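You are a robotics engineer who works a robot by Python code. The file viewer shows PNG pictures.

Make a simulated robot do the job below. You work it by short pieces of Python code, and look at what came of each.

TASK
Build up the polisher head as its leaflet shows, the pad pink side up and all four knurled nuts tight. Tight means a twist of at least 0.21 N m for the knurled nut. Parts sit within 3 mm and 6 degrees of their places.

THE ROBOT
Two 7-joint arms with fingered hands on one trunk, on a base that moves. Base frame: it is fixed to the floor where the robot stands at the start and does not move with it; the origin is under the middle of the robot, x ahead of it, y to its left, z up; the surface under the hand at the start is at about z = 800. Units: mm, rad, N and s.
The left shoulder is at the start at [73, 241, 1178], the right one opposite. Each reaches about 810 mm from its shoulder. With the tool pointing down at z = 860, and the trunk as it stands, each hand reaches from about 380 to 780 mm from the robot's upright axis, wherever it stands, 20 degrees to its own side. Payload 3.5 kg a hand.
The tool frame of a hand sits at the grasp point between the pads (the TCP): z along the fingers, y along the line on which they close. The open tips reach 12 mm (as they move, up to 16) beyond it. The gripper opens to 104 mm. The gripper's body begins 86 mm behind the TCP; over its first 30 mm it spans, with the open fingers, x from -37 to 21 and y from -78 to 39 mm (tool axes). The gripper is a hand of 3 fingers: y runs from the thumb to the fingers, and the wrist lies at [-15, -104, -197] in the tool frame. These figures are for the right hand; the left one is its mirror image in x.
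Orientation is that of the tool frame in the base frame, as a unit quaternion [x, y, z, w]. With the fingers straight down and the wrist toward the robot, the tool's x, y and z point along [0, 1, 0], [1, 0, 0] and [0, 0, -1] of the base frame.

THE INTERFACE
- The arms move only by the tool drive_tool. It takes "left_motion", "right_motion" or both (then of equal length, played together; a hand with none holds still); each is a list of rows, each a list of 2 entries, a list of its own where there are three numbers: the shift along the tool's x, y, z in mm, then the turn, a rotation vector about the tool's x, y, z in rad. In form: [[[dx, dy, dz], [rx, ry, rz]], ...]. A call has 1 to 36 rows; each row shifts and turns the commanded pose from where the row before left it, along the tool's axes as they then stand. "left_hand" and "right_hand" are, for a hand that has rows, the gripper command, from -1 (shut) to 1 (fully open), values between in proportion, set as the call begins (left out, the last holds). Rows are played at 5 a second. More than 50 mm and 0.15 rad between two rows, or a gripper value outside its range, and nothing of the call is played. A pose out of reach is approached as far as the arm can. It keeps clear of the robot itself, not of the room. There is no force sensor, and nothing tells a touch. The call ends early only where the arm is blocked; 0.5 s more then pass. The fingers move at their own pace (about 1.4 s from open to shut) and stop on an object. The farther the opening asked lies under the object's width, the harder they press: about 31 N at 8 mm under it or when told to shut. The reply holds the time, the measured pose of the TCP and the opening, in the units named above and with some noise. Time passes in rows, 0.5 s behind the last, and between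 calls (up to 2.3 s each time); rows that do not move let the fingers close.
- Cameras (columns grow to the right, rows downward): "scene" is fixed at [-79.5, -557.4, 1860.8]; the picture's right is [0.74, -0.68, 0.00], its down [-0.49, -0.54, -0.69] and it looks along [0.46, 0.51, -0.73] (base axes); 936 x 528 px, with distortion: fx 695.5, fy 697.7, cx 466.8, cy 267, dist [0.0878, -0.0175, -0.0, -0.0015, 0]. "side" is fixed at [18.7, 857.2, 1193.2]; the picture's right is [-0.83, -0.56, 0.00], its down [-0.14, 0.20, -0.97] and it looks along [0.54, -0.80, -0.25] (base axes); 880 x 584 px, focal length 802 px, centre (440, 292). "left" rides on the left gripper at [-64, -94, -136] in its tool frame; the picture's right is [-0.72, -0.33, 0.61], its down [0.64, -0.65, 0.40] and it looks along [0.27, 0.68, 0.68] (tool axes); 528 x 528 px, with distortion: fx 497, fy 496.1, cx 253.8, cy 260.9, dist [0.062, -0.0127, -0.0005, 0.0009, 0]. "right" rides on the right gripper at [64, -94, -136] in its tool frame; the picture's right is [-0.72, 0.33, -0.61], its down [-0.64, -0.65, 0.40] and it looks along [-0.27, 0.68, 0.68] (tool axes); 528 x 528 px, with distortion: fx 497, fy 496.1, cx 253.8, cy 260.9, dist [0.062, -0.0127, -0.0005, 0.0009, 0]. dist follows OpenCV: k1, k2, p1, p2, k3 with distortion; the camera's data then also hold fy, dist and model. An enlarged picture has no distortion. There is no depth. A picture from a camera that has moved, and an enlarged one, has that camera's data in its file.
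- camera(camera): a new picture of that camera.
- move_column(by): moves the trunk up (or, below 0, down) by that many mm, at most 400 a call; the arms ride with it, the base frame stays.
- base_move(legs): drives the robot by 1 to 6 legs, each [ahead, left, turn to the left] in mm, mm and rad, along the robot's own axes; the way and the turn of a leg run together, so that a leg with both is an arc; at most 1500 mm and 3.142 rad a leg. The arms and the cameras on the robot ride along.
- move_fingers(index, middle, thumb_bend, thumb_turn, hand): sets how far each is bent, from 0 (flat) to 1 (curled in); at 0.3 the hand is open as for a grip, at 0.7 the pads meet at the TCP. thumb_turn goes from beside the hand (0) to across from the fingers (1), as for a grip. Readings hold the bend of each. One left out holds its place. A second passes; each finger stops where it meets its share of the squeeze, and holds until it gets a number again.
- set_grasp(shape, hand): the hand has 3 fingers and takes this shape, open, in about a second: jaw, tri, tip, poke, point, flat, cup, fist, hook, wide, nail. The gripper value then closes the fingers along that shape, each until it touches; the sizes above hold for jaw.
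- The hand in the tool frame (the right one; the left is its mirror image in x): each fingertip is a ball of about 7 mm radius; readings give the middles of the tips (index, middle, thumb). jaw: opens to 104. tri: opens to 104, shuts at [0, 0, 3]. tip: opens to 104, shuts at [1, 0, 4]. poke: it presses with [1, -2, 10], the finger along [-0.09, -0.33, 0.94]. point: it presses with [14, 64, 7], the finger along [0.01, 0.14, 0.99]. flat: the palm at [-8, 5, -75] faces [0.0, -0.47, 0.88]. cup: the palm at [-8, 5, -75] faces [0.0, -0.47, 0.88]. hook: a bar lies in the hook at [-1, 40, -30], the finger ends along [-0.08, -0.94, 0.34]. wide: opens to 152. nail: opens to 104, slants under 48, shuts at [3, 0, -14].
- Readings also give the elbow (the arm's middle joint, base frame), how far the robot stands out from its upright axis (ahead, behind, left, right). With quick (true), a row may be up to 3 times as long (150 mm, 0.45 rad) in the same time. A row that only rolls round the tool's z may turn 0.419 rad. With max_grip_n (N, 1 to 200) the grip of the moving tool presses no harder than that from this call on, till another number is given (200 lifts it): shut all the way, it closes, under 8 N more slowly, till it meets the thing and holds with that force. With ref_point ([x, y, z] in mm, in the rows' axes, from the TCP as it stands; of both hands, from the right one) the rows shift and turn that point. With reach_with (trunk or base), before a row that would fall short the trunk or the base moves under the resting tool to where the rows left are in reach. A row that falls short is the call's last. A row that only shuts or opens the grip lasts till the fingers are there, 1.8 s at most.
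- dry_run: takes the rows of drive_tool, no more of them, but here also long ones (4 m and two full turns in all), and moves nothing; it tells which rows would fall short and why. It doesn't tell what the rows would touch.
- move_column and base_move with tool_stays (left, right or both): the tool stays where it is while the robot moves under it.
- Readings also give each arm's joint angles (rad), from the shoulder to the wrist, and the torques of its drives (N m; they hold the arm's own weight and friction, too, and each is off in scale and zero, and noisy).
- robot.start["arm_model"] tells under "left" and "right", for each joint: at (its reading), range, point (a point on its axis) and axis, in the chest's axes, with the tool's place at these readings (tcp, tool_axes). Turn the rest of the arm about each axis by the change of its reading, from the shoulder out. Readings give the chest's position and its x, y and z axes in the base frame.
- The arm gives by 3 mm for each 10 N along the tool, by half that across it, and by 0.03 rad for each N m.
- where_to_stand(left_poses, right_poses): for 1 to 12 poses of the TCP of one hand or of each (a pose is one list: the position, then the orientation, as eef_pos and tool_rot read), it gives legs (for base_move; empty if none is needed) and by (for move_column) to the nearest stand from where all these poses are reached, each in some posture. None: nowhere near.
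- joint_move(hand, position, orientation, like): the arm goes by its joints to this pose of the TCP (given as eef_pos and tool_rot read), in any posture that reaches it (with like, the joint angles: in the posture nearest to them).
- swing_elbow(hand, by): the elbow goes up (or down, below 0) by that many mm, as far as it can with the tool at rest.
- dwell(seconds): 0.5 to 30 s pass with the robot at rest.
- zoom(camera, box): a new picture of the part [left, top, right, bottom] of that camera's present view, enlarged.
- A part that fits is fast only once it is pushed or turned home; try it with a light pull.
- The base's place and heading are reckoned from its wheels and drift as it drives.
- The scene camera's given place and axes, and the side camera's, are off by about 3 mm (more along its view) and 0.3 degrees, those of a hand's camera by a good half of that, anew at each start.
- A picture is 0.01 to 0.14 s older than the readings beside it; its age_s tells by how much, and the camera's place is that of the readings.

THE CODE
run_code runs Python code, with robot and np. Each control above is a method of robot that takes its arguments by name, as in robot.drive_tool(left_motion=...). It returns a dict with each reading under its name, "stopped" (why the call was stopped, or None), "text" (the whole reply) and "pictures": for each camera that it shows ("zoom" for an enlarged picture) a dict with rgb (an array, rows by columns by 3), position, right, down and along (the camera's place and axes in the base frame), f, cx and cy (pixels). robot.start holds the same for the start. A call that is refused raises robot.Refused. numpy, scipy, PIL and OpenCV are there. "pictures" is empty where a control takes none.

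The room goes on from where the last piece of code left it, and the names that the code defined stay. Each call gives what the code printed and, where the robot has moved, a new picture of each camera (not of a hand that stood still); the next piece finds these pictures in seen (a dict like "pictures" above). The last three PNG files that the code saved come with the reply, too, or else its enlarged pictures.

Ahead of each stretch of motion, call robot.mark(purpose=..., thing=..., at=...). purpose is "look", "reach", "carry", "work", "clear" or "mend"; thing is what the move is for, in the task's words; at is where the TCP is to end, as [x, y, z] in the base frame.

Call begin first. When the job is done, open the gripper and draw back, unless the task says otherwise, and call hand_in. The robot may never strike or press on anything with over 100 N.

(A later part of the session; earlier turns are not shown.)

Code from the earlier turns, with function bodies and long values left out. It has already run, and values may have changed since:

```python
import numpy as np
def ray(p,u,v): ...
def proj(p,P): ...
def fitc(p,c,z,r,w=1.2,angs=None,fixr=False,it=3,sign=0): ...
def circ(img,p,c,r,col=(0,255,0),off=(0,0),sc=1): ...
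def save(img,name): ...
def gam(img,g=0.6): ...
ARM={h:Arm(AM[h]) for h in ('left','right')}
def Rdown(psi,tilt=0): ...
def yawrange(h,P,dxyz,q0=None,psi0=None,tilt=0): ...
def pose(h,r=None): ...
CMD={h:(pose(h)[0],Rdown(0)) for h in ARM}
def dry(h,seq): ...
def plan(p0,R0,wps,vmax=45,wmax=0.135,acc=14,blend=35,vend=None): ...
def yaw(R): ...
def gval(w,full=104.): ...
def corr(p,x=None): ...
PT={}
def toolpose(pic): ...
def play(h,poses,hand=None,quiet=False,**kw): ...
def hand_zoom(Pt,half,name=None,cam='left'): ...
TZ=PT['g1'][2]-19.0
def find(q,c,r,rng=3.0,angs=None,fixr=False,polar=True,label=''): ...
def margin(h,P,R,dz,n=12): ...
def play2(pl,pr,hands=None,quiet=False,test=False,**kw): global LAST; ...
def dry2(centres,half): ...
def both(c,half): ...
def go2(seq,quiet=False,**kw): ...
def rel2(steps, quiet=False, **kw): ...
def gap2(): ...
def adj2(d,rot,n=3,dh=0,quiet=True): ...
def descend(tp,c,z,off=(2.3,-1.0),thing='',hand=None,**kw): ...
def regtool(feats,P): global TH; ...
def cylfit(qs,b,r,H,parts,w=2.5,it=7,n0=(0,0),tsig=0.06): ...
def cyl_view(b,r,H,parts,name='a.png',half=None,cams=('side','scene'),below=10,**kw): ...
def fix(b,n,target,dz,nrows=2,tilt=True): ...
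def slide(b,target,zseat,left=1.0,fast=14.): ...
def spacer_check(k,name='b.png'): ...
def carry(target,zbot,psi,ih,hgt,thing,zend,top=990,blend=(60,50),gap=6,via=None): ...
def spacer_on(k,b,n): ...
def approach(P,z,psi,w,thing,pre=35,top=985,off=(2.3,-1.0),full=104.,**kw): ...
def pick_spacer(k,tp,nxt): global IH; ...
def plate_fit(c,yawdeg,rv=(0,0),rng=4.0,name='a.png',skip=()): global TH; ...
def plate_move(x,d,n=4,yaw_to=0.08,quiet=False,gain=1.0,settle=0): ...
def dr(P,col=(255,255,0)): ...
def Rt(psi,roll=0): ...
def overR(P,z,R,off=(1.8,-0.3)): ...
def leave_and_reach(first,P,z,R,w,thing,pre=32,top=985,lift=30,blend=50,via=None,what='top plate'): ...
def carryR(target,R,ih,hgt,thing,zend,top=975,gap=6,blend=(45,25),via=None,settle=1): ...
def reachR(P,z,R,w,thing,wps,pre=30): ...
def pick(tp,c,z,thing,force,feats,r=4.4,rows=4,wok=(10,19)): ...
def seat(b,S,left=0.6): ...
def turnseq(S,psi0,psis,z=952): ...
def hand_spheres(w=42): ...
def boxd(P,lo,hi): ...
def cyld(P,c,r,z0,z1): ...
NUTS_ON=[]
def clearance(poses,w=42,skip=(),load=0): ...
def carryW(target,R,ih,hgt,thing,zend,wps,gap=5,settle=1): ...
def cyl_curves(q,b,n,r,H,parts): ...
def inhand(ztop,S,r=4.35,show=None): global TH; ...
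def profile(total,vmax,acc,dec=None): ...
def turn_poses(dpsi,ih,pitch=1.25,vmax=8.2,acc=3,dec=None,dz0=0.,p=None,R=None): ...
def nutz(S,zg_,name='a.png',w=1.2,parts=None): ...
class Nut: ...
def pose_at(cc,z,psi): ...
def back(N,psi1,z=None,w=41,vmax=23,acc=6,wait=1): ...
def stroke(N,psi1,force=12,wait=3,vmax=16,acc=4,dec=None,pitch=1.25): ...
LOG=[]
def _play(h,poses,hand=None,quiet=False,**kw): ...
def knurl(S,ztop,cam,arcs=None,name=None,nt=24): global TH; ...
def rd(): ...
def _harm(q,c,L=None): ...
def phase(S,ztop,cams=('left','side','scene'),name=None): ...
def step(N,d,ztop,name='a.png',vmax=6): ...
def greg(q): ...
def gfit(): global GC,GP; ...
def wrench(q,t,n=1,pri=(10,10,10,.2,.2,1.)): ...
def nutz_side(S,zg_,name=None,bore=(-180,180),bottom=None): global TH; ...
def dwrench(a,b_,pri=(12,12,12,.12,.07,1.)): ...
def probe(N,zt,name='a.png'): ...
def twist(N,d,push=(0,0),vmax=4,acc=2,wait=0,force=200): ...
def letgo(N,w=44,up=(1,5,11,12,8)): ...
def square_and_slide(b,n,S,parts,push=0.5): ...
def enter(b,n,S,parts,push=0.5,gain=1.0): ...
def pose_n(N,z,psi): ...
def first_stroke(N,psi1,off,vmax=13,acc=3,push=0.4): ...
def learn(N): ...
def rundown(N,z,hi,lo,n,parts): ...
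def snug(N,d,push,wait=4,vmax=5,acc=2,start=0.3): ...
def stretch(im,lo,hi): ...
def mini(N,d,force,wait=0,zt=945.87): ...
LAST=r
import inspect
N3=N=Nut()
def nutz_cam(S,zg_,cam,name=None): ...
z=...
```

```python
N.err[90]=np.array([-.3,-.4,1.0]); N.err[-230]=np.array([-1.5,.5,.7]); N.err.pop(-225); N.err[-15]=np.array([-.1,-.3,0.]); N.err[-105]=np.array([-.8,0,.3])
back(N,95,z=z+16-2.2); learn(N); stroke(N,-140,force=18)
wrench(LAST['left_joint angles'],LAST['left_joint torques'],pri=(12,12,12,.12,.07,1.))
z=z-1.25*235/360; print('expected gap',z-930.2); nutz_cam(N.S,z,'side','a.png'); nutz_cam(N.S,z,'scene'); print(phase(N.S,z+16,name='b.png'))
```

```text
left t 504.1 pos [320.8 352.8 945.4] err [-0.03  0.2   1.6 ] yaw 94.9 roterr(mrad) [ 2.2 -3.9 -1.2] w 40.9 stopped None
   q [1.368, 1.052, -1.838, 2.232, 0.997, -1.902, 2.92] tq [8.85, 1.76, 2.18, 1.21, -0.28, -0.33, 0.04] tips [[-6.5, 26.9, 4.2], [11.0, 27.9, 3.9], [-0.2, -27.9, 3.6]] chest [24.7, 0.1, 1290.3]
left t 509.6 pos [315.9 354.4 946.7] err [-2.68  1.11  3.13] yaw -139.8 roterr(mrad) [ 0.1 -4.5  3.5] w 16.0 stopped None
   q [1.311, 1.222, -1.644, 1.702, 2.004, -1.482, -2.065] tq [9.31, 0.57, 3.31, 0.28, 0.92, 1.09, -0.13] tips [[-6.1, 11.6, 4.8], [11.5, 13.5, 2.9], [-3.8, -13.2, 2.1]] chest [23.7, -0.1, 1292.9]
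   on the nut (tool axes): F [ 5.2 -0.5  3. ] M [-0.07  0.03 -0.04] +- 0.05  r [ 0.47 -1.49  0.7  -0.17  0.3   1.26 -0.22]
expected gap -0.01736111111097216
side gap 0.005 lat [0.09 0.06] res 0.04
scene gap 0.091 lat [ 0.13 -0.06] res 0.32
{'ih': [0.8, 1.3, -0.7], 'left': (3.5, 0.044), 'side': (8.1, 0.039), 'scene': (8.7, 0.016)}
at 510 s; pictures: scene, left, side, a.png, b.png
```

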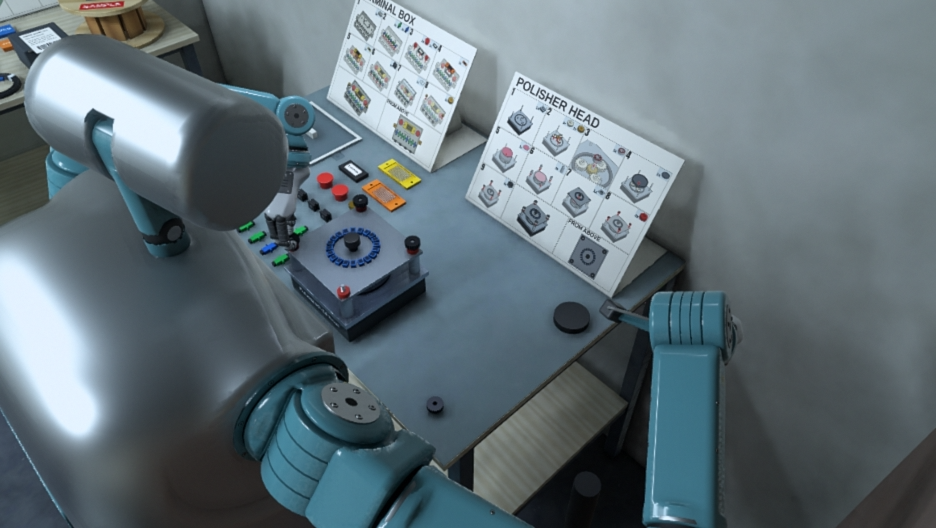

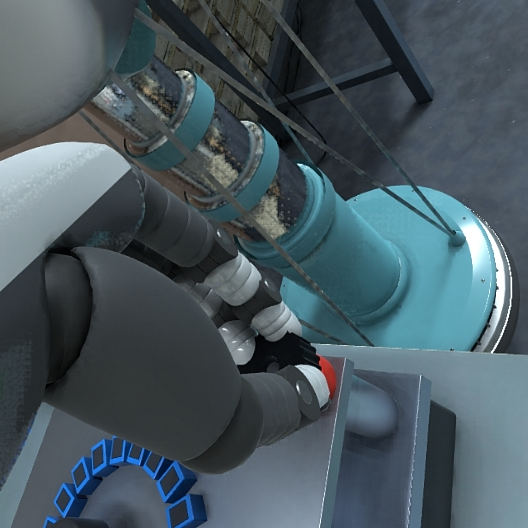

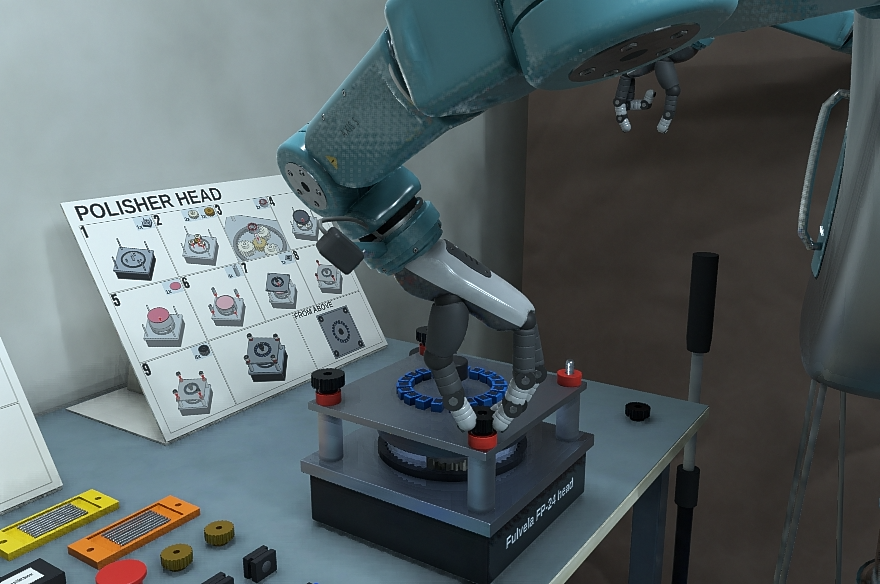

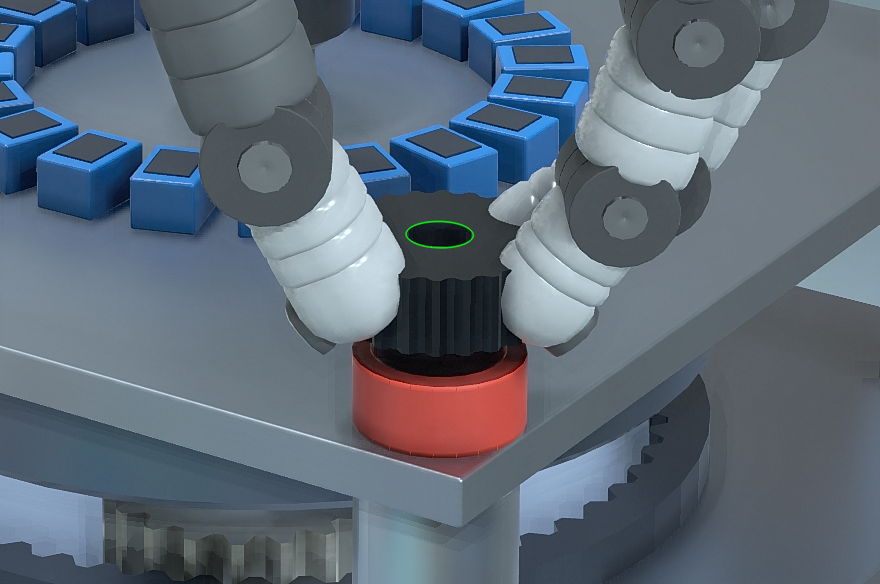

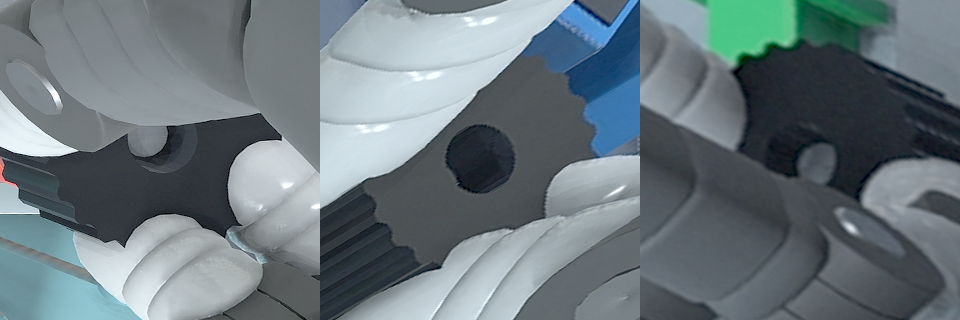

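```python
N.err[-140]=np.array([-1.3,.4,.6])
back(N,-50,z=946.2-4.6,wait=2); learn(N)
print(phase(N.S,946.2,name='a.png')); nutz_cam(N.S,930.2,'side')
```

```text
left t 512.7 pos [316.9 351.3 941.6] err [-0.84  0.23  0.12] yaw -49.8 roterr(mrad) [ 2.6 -1.2  4.2] w 41.1 stopped None
   q [1.08, 1.656, -1.616, 2.136, 1.674, -0.456, -0.627] tq [3.91, 3.76, 2.59, 1.12, 0.24, 0.5, 0.12] tips [[-5.5, 27.8, 4.1], [11.1, 27.1, 3.3], [-0.5, -28.3, 3.3]] chest [24.0, 0.3, 1292.5]
{'ih': [1.4, 0.3, -3.3], 'left': (12.9, 0.207), 'side': (12.5, 0.113), 'scene': (14.0, 0.065)}
side gap 0.019 lat [0.04 0.03] res 0.19
at 513 s; pictures: scene, left, side, a.png
```

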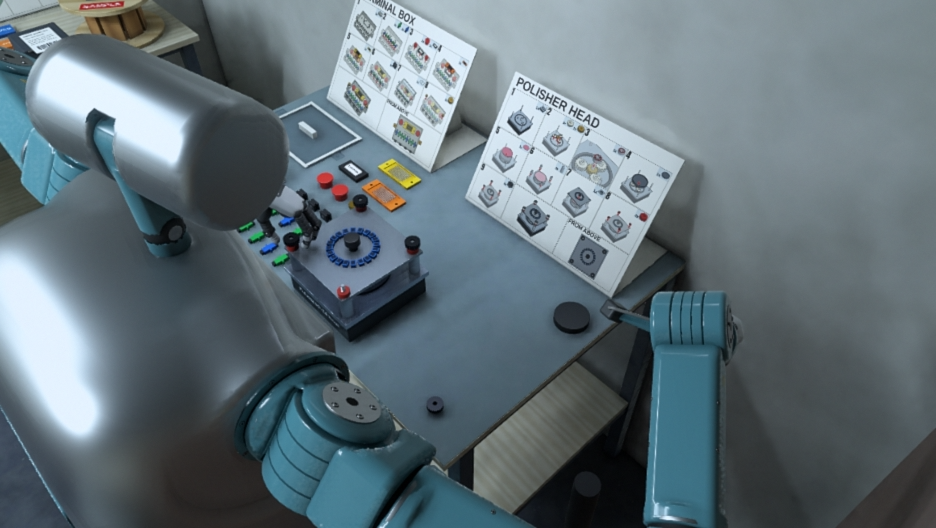

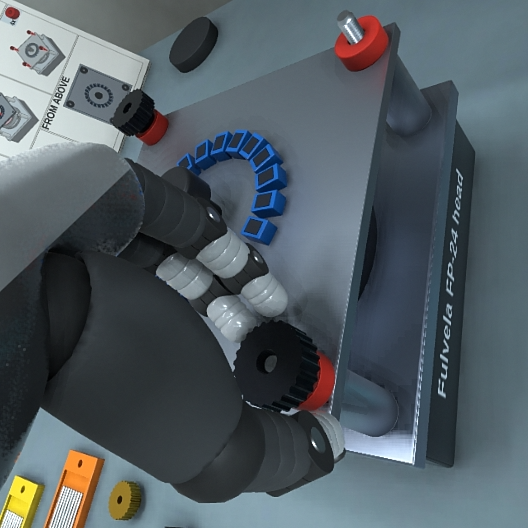

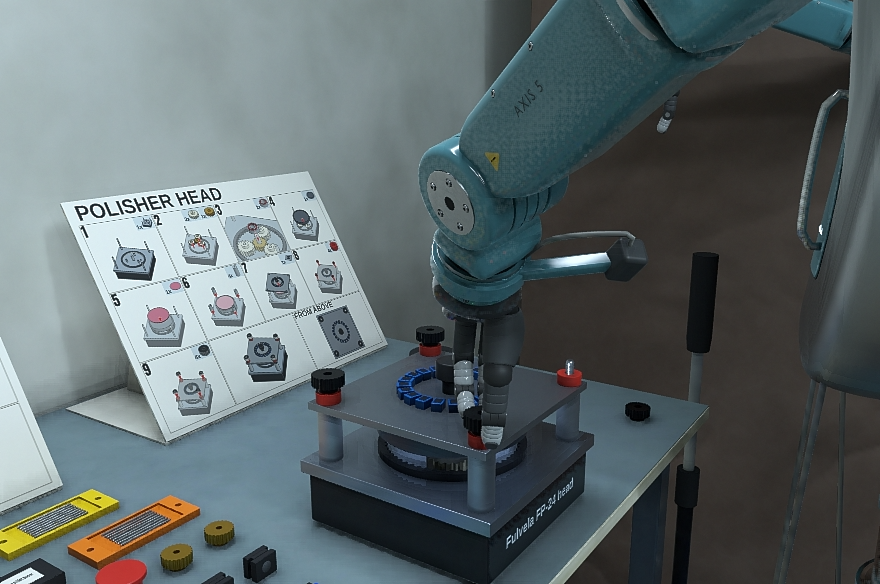

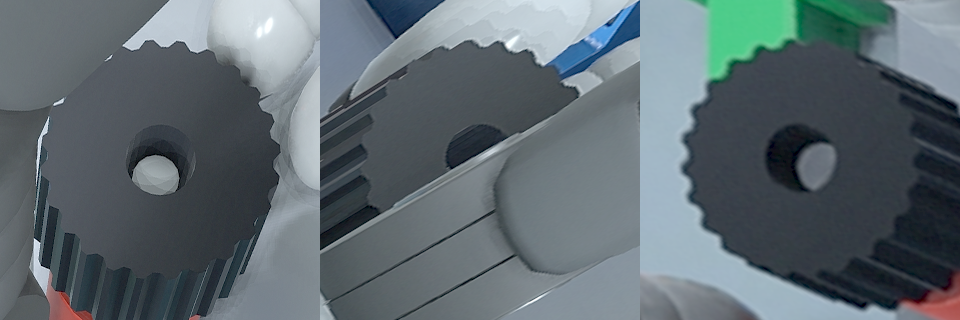

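```python
base0=LOG[-1]
stroke(N,-112,force=18,wait=3,vmax=9,acc=3,pitch=0.8)
def gauge(N,zt=945.95):
    o=phase(N.S,zt,cams=('left','side')); print('psi',N.psi,o,LAST['left_fingertips']); w=wrench(LAST['left_joint angles'],LAST['left_joint torques'],pri=(12,12,12,.12,.07,1.))
    z=nutz_cam(N.S,zt-16,'side'); hand_zoom(np.r_[N.S[:2],940],24,'b.png','side'); return z
gauge(N)
```

```text
left t 516.3 pos [310.6 347.3 944.4] err [-7.37 -5.34  3.3 ] yaw -112.4 roterr(mrad) [-5.9 11.3 -6.5] w 1.5 stopped None
   q [1.143, 1.358, -1.499, 1.782, 2.072, -1.239, -1.752] tq [10.79, 6.37, 4.63, -3.53, -2.54, 1.61, -0.32] tips [[-4.2, 3.4, 3.6], [11.8, 6.3, 3.6], [-11.9, 6.1, -3.9]] chest [23.1, -1.7, 1291.2]
psi -112 {'ih': [5.1, -7.3, -1.5], 'left': (8.7, 0.102), 'side': (8.3, 0.119)} [[-4.2, 3.4, 3.6], [11.8, 6.3, 3.6], [-11.9, 6.1, -3.9]]
   on the nut (tool axes): F [  5.2 -13.6   3.8] M [ 0.2  -0.03  0.09] +- 0.05  r [ 3.4   2.87  1.97 -4.15 -3.21  1.62 -0.41]
side gap -0.11 lat [0.09 0.06] res 0.05
at 516 s; pictures: scene, left, side, b.png
```

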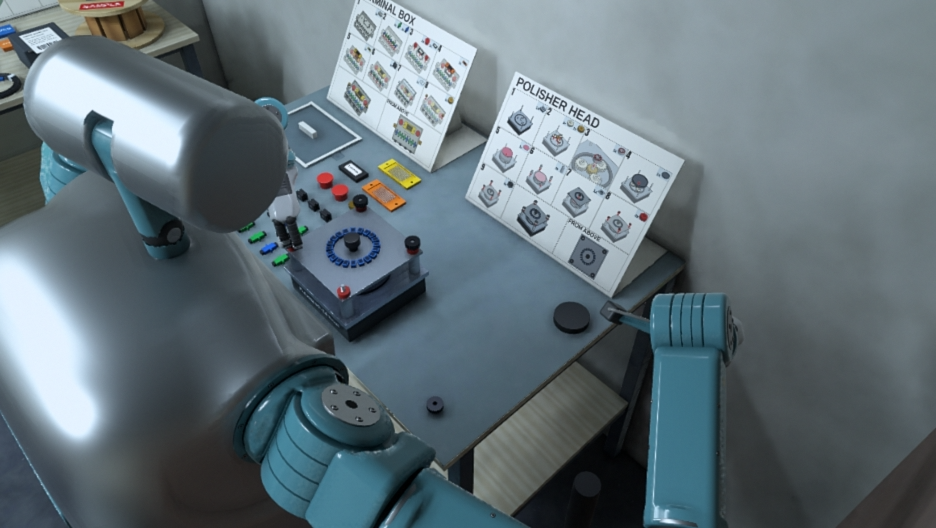

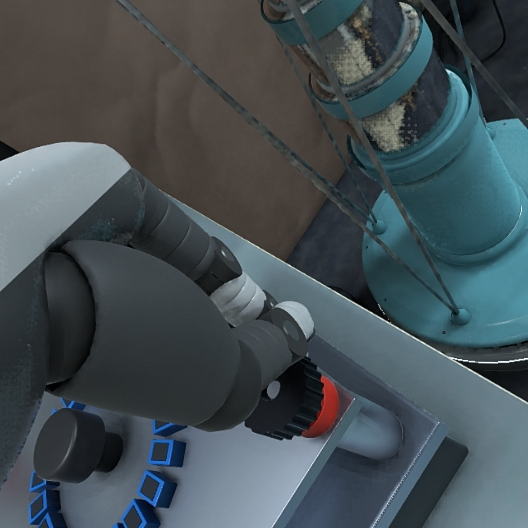

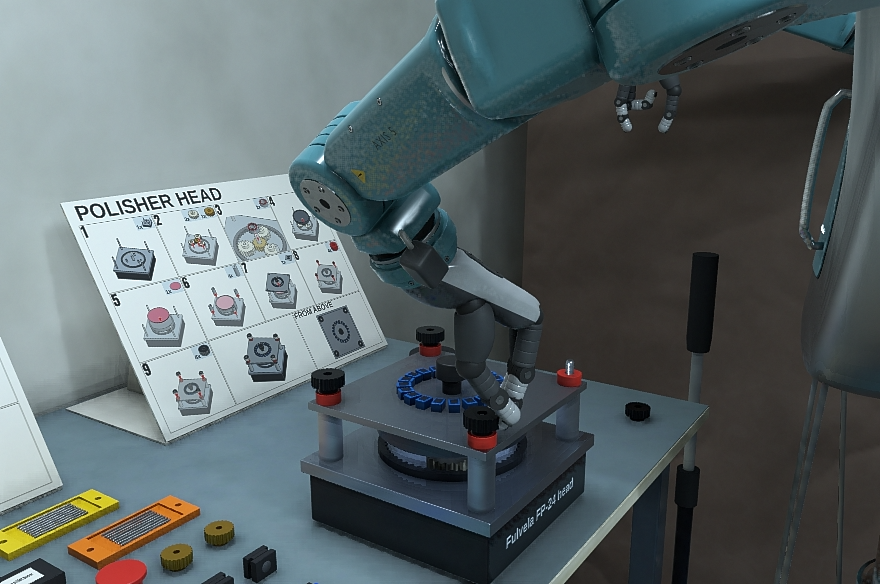

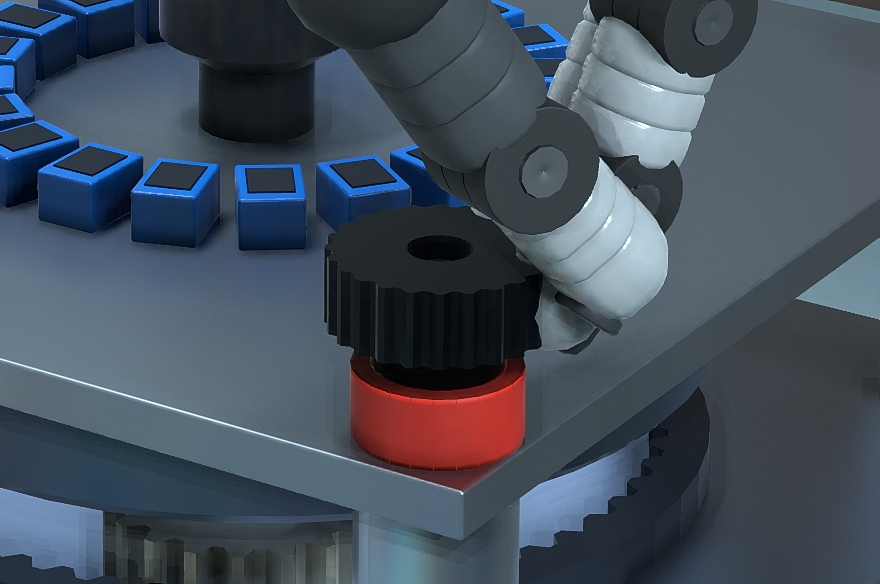

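```python
p,R=CMD['left']; pm,_=pose('left')
P=[(p+(pm-p)*np.array([.45,.45,0])+[0,0,6],R),(p+(pm-p)*np.array([.6,.6,0])+[0,0,16],R),(p+(pm-p)*np.array([.6,.6,0])+[0,0,28],R),(p+(pm-p)*np.array([.6,.6,0])+[0,0,37],R)]
robot.mark(purpose='clear',thing='knurled nut',at=P[-1][0].tolist()); play('left',P,hand=gval(42))
NUTS_ON.append('sNL')
print(phase(N.S,946.0,name='a.png',cams=('side','scene'))); nutz_cam(N.S,930.1,'side')
print({k:v for k,v in LAST.items() if k not in('pictures','text')})
```

```text
left t 517.6 pos [314.5 349.5 980. ] err [0.95 0.06 1.9 ] yaw -112.1 roterr(mrad) [ 0.   0.  -2.6] w 42.3 stopped None
   q [1.192, 1.403, -1.445, 1.848, 2.079, -1.302, -1.684] tq [6.85, 3.84, 3.04, 0.48, 0.88, -0.05, 0.08] tips [[-6.4, 28.1, 3.9], [10.9, 27.9, 4.2], [0.3, -28.5, 3.0]] chest [24.3, 0.2, 1291.9]
{'side': (8.4, 0.156), 'scene': (5.7, 0.005)}
side gap -0.066 lat [0.09 0.06] res 0.05
{'stopped': None, 'clock': 517.6, 'left_eef_pos': [314.5, 349.5, 980.0], 'left_tool_rot': [0.981, -0.192, 0.0, 0.0], 'left_gripper_width': 42.3, 'left_shape': 'jaw', 'left_bend': [0.54, 0.54, 0.54, 1.0], 'left_fingertips': [[-6.4, 28.1, 3.9], [10.9, 27.9, 4.2], [0.3, -28.5, 3.0]], 'left_joint angles': [1.192, 1.403, -1.445, 1.848, 2.079, -1.302, -1.684], 'left_joint torques': [6.85, 3.84, 3.04, 0.48, 0.88, -0.05, 0.08], 'left_elbow': [116.0, 536.0, 1263.1], 'right_eef_pos': [468.4, -379.6, 1133.7], 'right_tool_rot': [0.706, 0.709, 0.001, 0.002], 'right_gripper_width': 44.5, 'right_shape': 'tip', 'right_bend': [0.53, 0.93, 0.52, 1.0], 'right_fingertips': [[0.5, 28.4, 4.1], [-9.6, -2.9, -46.6], [0.6, -28.2, 1.7]], 'right_joint angles': [0.998, 1.323, -0.695, 2.023, 1.169, -1.328, 0.618], 'right_joint torques': [6.18, 4.33, 8.24, 1.8, -0.46, 0.56, 0.01], 'right_elbow': [130.5, -526.4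, 1253.3], "left joints allow a turn about the tool's z of": [2.094, -1.222], 'trunk travel left (down, up)': [-386.0, 368.0], 'robot x, y, heading': [-0.9, 0.7, 0.003], 'stands out': [521.0, 240.0, 595.0, 600.0], 'chest position': [24.3, 0.2, 1291.9], 'chest axes': [[0.9976, 0.0, -0.0692], [0.0, 1.0, 0.0], [0.0692, -0.0001, 0.9976]]}
at 518 s; pictures: scene, left, side, a.png
```

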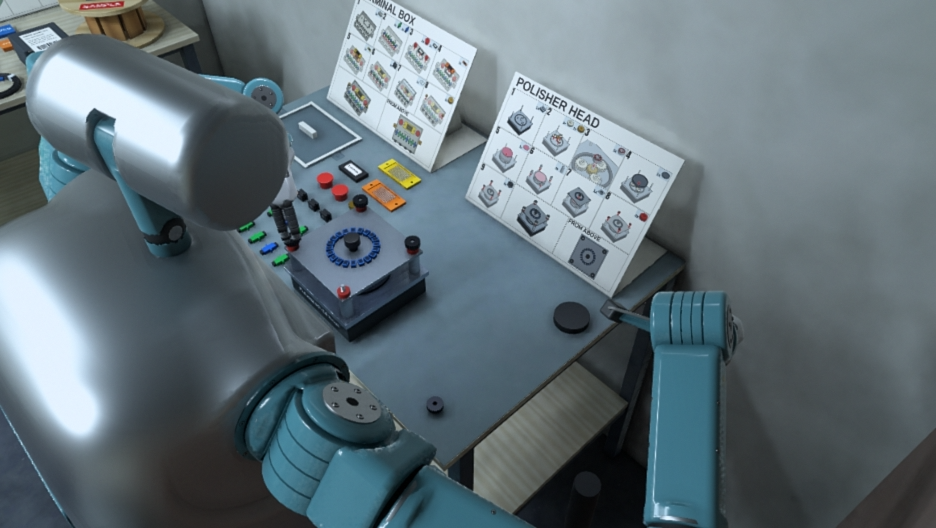

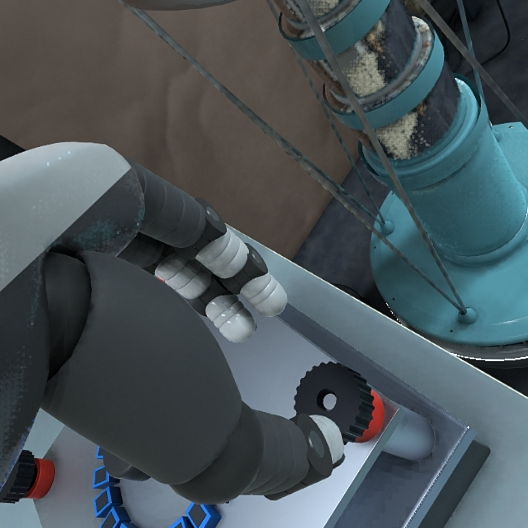

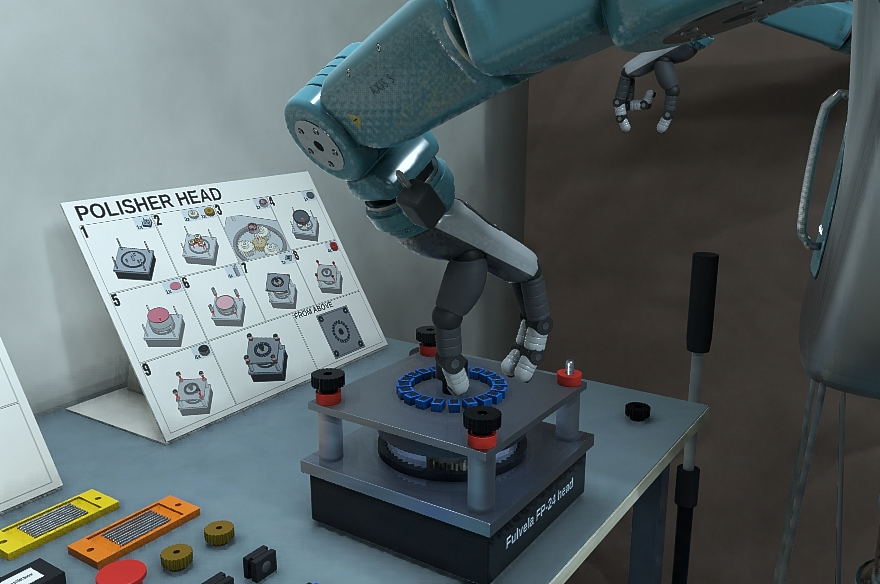

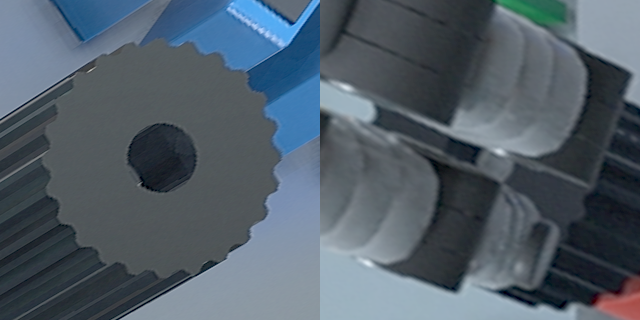

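```python
for r in LOG[-22:]:
    try:
        p,R=pose('left',r); print(r['clock'],p,round(yaw(R),1),R[:,2].round(2),r['left_gripper_width'])
    except Exception as e: print(e)
print(LAST['left_joint angles'])
import re
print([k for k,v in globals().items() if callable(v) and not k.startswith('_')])
print(type(ARM['left']),[m for m in dir(ARM['left']) if not m.startswith('__')])
```

```text
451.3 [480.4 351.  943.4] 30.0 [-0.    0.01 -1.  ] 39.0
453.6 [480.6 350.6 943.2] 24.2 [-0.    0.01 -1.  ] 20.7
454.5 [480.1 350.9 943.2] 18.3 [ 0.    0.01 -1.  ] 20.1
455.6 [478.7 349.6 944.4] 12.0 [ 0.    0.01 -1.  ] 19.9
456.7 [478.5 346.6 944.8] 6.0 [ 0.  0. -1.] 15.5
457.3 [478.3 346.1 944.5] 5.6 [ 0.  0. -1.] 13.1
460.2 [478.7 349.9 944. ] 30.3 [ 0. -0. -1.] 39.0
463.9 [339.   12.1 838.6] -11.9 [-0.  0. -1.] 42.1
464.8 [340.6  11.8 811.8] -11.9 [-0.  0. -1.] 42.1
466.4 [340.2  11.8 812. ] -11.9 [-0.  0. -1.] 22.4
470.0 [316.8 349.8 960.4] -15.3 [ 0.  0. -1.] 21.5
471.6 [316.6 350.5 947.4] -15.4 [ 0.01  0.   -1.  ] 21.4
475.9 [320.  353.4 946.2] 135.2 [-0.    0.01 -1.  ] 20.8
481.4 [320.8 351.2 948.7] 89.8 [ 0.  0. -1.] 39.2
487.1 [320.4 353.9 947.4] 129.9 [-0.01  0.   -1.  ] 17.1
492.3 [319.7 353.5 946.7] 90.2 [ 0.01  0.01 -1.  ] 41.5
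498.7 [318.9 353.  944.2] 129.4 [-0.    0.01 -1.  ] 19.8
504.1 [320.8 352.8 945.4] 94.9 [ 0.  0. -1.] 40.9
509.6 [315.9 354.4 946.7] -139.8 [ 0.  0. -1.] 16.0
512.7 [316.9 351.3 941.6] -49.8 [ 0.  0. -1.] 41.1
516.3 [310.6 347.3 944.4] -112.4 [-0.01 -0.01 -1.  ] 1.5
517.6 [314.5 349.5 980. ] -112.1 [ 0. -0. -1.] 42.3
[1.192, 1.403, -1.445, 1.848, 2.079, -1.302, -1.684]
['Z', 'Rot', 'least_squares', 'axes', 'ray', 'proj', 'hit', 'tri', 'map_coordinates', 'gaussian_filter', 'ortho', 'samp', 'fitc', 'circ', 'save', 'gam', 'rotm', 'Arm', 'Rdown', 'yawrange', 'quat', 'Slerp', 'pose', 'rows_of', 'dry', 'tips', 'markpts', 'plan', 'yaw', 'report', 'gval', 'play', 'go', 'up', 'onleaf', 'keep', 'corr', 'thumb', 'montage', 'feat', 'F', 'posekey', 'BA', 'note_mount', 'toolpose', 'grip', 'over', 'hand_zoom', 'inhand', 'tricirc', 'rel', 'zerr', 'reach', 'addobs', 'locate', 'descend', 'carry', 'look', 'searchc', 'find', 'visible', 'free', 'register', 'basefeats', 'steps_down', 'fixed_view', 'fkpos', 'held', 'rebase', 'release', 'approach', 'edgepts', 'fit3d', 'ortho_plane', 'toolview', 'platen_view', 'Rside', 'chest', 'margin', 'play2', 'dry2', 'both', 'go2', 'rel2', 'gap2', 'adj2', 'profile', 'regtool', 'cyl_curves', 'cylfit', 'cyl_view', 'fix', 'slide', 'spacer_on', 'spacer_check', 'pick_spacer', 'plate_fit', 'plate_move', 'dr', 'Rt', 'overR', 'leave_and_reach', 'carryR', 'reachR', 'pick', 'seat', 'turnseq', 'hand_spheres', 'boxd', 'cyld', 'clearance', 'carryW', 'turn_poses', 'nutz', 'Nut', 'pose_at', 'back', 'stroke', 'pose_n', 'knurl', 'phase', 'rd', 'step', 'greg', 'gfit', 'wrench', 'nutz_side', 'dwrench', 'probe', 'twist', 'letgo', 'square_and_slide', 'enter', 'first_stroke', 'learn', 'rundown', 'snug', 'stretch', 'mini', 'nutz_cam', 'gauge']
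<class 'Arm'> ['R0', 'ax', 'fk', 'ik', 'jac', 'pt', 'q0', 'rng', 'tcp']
at 518 s; pictures: none, as the robot has not moved
```

```python
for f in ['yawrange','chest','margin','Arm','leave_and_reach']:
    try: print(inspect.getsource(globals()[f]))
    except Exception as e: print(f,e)
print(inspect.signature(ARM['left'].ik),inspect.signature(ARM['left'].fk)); print(ARM['left'].rng,ARM['right'].rng)
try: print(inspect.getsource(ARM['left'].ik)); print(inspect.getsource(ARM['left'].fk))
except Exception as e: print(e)
for ps in (-15,-30,-45,-60):
    q=overR(PT['n4'],TZ+13.8,Rdown(ps)); P=plan(*CMD['left'],[((345,200,1000),Rdown((ps-112)/2)),(q+[0,40,150],Rdown(ps)),(q,Rdown(ps))])
    print(ps,len(P),dry('left',P)['text'][:300])
```

```text
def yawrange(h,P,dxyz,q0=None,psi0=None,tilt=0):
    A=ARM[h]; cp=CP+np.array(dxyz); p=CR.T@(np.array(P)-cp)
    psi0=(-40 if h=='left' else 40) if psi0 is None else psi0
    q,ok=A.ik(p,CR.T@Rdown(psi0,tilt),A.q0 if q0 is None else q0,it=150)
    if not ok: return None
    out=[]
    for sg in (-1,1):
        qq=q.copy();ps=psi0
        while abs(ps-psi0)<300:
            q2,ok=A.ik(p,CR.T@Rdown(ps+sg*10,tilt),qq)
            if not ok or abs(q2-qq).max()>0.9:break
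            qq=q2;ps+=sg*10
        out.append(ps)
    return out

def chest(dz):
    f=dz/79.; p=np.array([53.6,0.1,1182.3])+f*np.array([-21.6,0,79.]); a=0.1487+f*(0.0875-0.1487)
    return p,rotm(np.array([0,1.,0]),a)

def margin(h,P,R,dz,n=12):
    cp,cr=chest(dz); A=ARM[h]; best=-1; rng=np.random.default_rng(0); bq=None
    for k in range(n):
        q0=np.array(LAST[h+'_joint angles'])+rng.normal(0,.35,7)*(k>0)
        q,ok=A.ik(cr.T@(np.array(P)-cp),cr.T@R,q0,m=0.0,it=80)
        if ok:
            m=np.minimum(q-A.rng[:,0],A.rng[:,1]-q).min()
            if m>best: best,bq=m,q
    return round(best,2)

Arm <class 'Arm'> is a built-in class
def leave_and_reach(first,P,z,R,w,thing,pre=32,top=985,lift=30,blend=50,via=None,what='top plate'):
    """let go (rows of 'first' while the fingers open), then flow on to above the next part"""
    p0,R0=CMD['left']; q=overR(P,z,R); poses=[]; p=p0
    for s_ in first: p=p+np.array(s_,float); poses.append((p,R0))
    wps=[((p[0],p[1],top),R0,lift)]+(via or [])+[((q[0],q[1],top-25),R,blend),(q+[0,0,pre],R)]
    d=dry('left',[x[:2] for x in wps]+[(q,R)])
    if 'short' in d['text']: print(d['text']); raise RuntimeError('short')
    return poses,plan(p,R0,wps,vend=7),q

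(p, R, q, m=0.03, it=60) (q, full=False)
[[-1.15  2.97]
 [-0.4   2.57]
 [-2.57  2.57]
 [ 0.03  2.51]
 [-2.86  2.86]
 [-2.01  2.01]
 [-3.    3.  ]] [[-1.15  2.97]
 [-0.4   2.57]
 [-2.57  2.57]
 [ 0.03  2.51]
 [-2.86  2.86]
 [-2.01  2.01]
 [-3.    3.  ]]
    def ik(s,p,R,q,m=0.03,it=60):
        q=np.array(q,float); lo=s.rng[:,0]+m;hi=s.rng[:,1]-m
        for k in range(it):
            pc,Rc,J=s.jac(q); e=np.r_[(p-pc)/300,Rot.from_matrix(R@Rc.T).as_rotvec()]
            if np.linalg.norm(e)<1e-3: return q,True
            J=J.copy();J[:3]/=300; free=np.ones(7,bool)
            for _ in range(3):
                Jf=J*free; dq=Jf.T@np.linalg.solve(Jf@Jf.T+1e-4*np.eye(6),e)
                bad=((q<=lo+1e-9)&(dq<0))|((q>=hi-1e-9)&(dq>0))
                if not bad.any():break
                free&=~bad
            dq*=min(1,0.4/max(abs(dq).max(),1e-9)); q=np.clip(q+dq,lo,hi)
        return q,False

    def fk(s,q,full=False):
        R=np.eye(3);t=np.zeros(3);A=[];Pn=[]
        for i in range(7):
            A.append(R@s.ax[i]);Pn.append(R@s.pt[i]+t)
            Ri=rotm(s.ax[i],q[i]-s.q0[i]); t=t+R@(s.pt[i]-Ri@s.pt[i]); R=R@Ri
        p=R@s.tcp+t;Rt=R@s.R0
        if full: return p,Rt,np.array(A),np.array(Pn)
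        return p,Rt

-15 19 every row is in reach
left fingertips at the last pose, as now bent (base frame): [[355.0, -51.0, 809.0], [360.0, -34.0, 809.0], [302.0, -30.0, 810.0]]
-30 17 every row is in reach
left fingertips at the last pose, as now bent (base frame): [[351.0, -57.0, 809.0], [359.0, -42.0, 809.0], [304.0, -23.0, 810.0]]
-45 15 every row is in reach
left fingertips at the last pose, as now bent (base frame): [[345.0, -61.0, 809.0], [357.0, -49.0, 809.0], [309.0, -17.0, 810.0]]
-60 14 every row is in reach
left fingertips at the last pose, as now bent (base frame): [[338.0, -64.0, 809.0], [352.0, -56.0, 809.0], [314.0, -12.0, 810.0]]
at 518 s; pictures: scene, side
```

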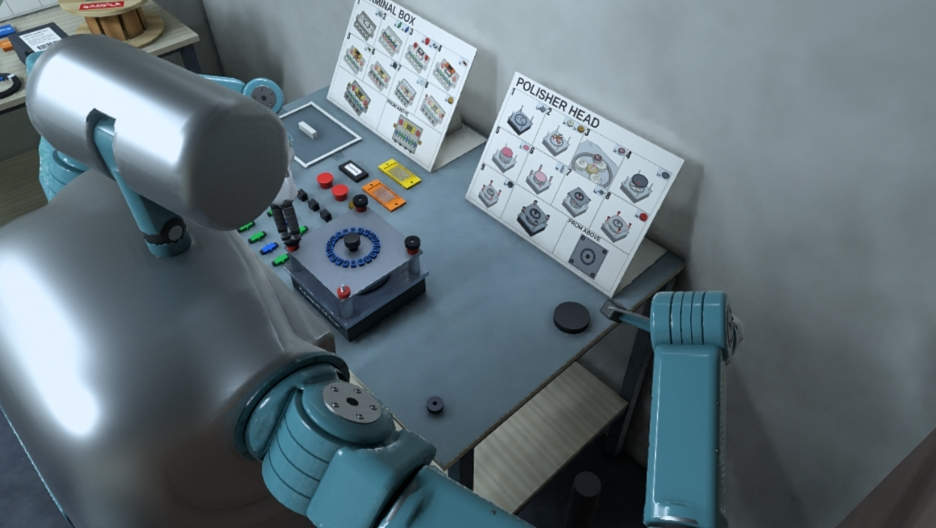

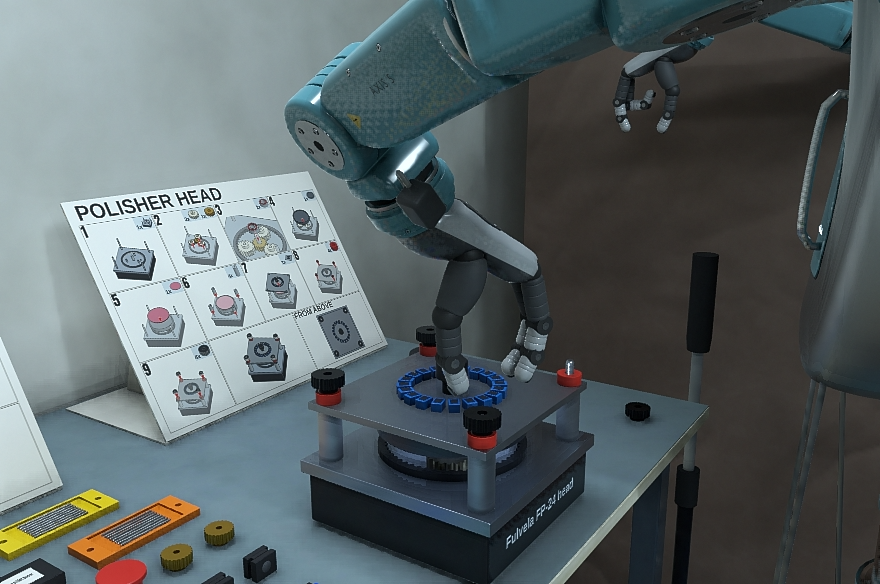

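```python
for ps in (-112,-95,-80):
    R=Rdown(ps); q=overR(PT['n4'],TZ+13.8,R); P=plan(*CMD['left'],[((322,130,992),Rdown((ps-112)/2),60),((q[0],q[1]+10,900),R,60),(q+[0,0,26],R)],vend=7)
    print(ps,len(P),dry('left',P+[(q,R)])['text'][:300],clearance(P,w=42),margin('left',q,R,108))
CP,CR=np.array(LAST['chest position']),np.array(LAST['chest axes']).T
for dy in (0,150,200,250,300):
    print(dy,{s:yawrange('right',np.r_[PT[s][:2],944],(0,dy,0)) for s in('sNR','sFR','sNL','sFL')})
```

```text
-112 15 every row is in reach
left fingertips at the last pose, as now bent (base frame): [[312.0, -59.0, 809.0], [328.0, -65.0, 809.0], [339.0, -8.0, 810.0]] [('n4', (15.3, [329.0, -36.0, 839.0])), ('sNL', (19.9, [314.0, 337.0, 979.0])), ('sNR', (30.0, [318.0, 231.0, 986.0])), ('ring', (46.0, [317.0, 251.0, 984.0]))] 0.68
-95 15 every row is in reach
left fingertips at the last pose, as now bent (base frame): [[320.0, -63.0, 809.0], [337.0, -65.0, 809.0], [331.0, -7.0, 810.0]] [('n4', (15.3, [329.0, -36.0, 839.0])), ('sNL', (19.9, [314.0, 337.0, 979.0])), ('sNR', (30.0, [318.0, 230.0, 986.0])), ('top', (46.2, [314.0, 337.0, 979.0]))] 0.75
-80 15 every row is in reach
left fingertips at the last pose, as now bent (base frame): [[327.0, -65.0, 809.0], [344.0, -62.0, 809.0], [323.0, -8.0, 810.0]] [('n4', (15.3, [330.0, -37.0, 839.0])), ('sNL', (19.9, [314.0, 337.0, 979.0])), ('sNR', (30.1, [318.0, 230.0, 986.0])), ('top', (46.2, [314.0, 337.0, 979.0]))] 0.79
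0 {'sNR': [10, 140], 'sFR': [20, 90], 'sNL': None, 'sFL': None}
150 {'sNR': [-30, 260], 'sFR': [-70, 130], 'sNL': [10, 140], 'sFL': [20, 80]}
200 {'sNR': [-40, 270], 'sFR': [-100, 140], 'sNL': [-10, 160], 'sFL': [-10, 100]}
250 {'sNR': [-50, 270], 'sFR': [-130, 160], 'sNL': [-40, 190], 'sFL': [-30, 120]}
300 {'sNR': [-60, 280], 'sFR': [-110, 200], 'sNL': [-60, 260], 'sFL': [-60, 130]}
at 518 s; pictures: scene, side
```

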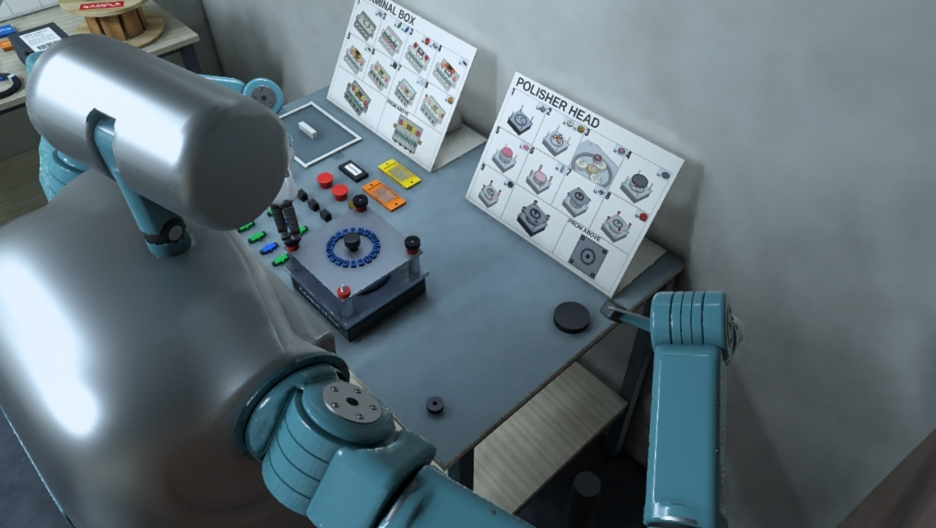

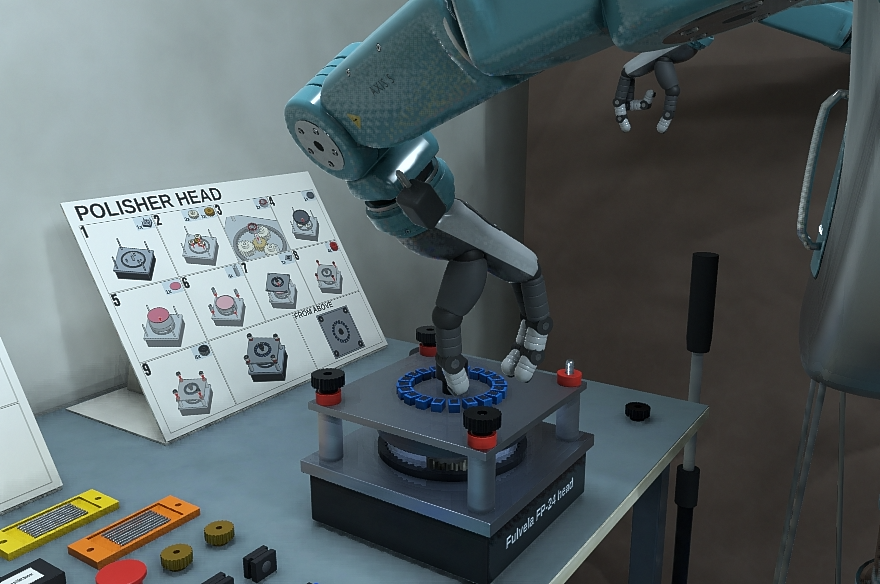

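```python
R=Rdown(-112); q=overR(PT['n4'],TZ+13.8,R); P=plan(*CMD['left'],[((322,130,992),R,60),((q[0],q[1]+10,900),R,60),(q+[0,0,26],R)],vend=7)
robot.mark(purpose='reach',thing='knurled nut',at=q.tolist()); play('left',P)
tp=regtool({'n4':(PT['n4'],4.3)},PT['n4']); print(tp,tp-CMD['left'][0]); _=hand_zoom(PT['n4'],40,'a.png')
```

```text
left t 521.1 pos [327.5 -34.3 838.4] err [-1.99  1.24 -0.6 ] yaw -112.1 roterr(mrad) [ 0.4  2.  -2.6] w 42.3 stopped None
   q [1.07, 0.309, -1.674, 1.518, 1.539, -0.819, -0.906] tq [11.06, -0.61, 2.78, 2.18, 0.48, 0.46, 0.03] tips [[-6.4, 28.1, 3.9], [10.9, 27.9, 4.2], [0.3, -28.5, 3.0]] chest [24.1, 0.2, 1292.4]
register [0. 0. 0.] []
[328.14 -34.7  839.02] [-1.35  0.84  0.03]
at 521 s; pictures: scene, left, side, a.png
```

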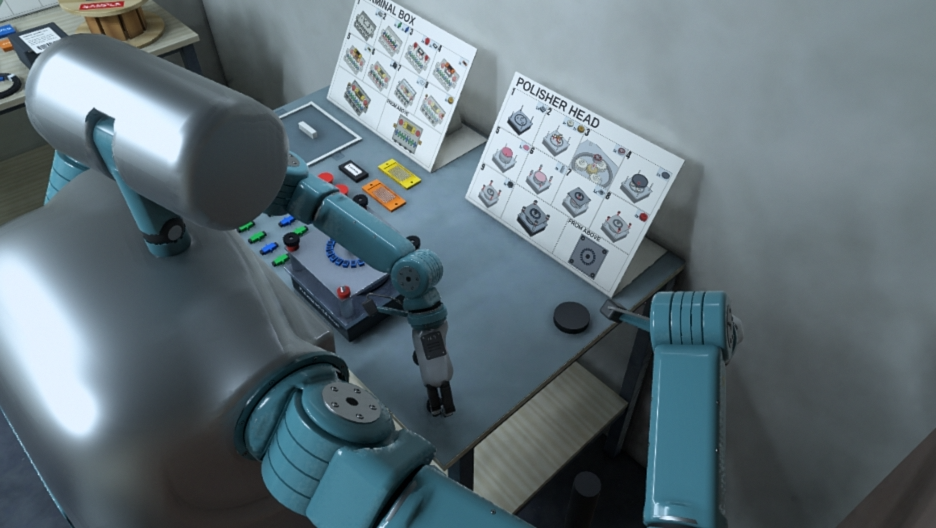

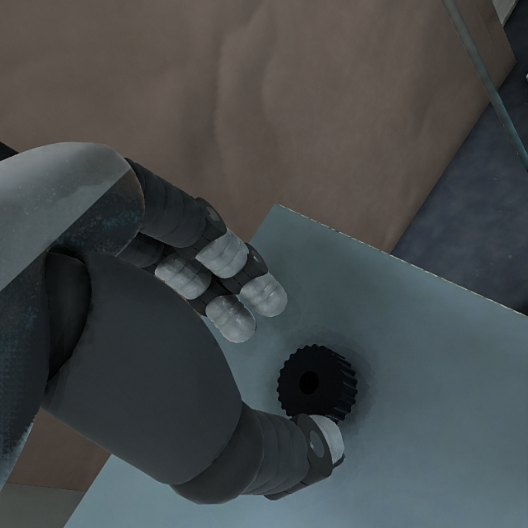

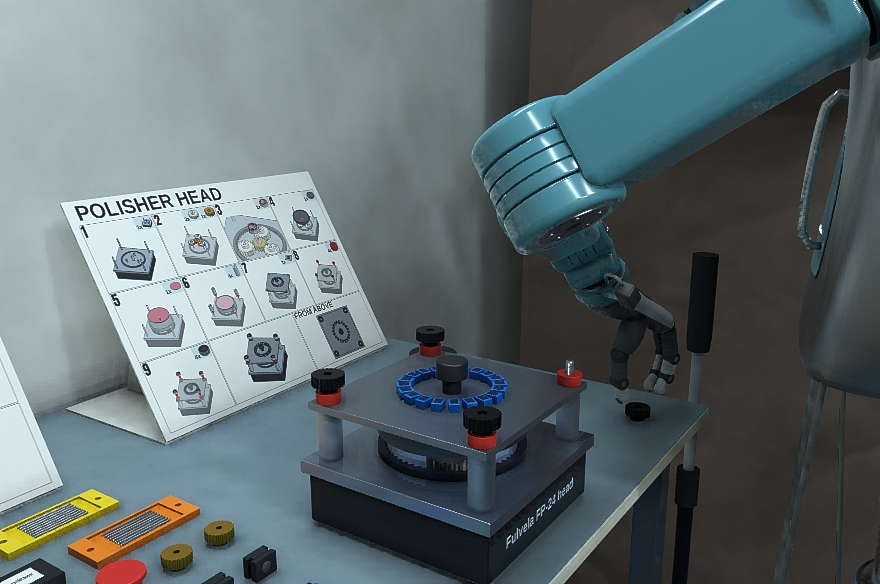

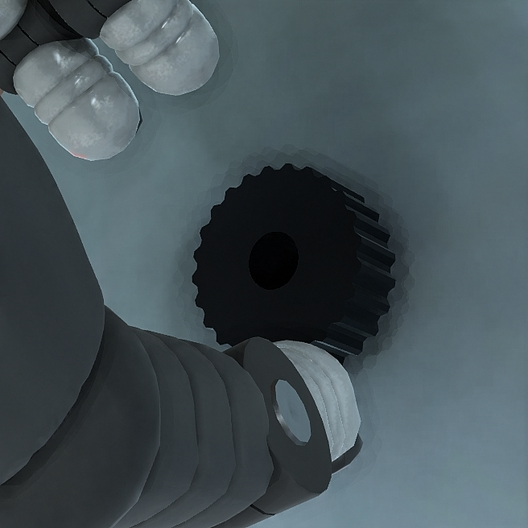

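```python
hq=hand_zoom(PT['n4'],30); q_=corr(hq); tp0,R_=toolpose(hq)
TH=[]; cc,rr,res=find(q_,PT['n4'].copy(),4.3,3.0,None,label='n4'); print(cc,rr,res, cc-PT['n4'], tp0)
img=gam(q_['rgb'],.5).copy(); circ(img,q_,cc,4.3); circ(img,q_,cc,14.5); save(img,'a.png')
```

```text
[329.83 -35.15 815.25] 4.361984463319709 0.021191914841051297 [-1.44  0.79  0.  ] [328.14 -34.7  839.02]
at 521 s; pictures: a.png
```

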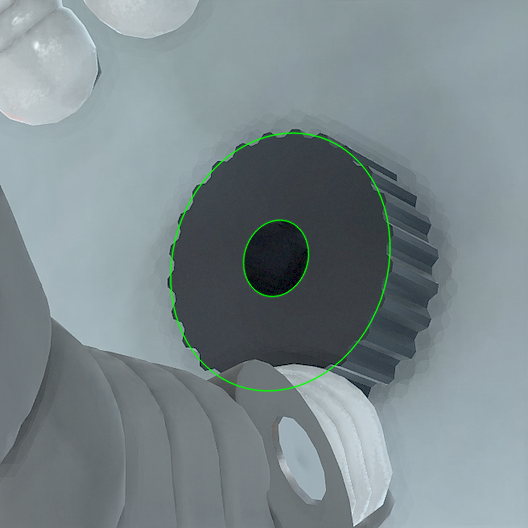

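```python
tp=tp0-(cc-PT['n4'])
IH=pick(tp,PT['n4'],TZ+13.6,'knurled nut',9,{},r=4.3,wok=(16,28)); print(IH)
```

```text
descend by [ -0.09  -0.05 -26.23]
left t 523.6 pos [328.8 -34.7 814.3] err [-0.69  0.84  1.5 ] yaw -112.1 roterr(mrad) [ 0.   0.  -2.6] w 21.5 stopped None
   q [1.019, 0.283, -1.674, 1.431, 1.546, -0.799, -0.981] tq [11.17, -1.13, 2.57, 1.98, 0.59, 0.36, 0.09] tips [[-6.2, 16.7, 4.2], [10.7, 16.9, 4.0], [0.0, -19.2, 3.1]] chest [24.1, 0.3, 1292.4]
register [0. 0. 0.] []
held [329.1  -35.16 815.25] 4.36 0.05 tool [328.16 -34.36 813.9 ] err [-1.32  1.18  1.1 ] inhand [ 1.16  0.38 -1.36]
[ 1.16  0.38 -1.36]
at 524 s; pictures: scene, left, side, c.png
```

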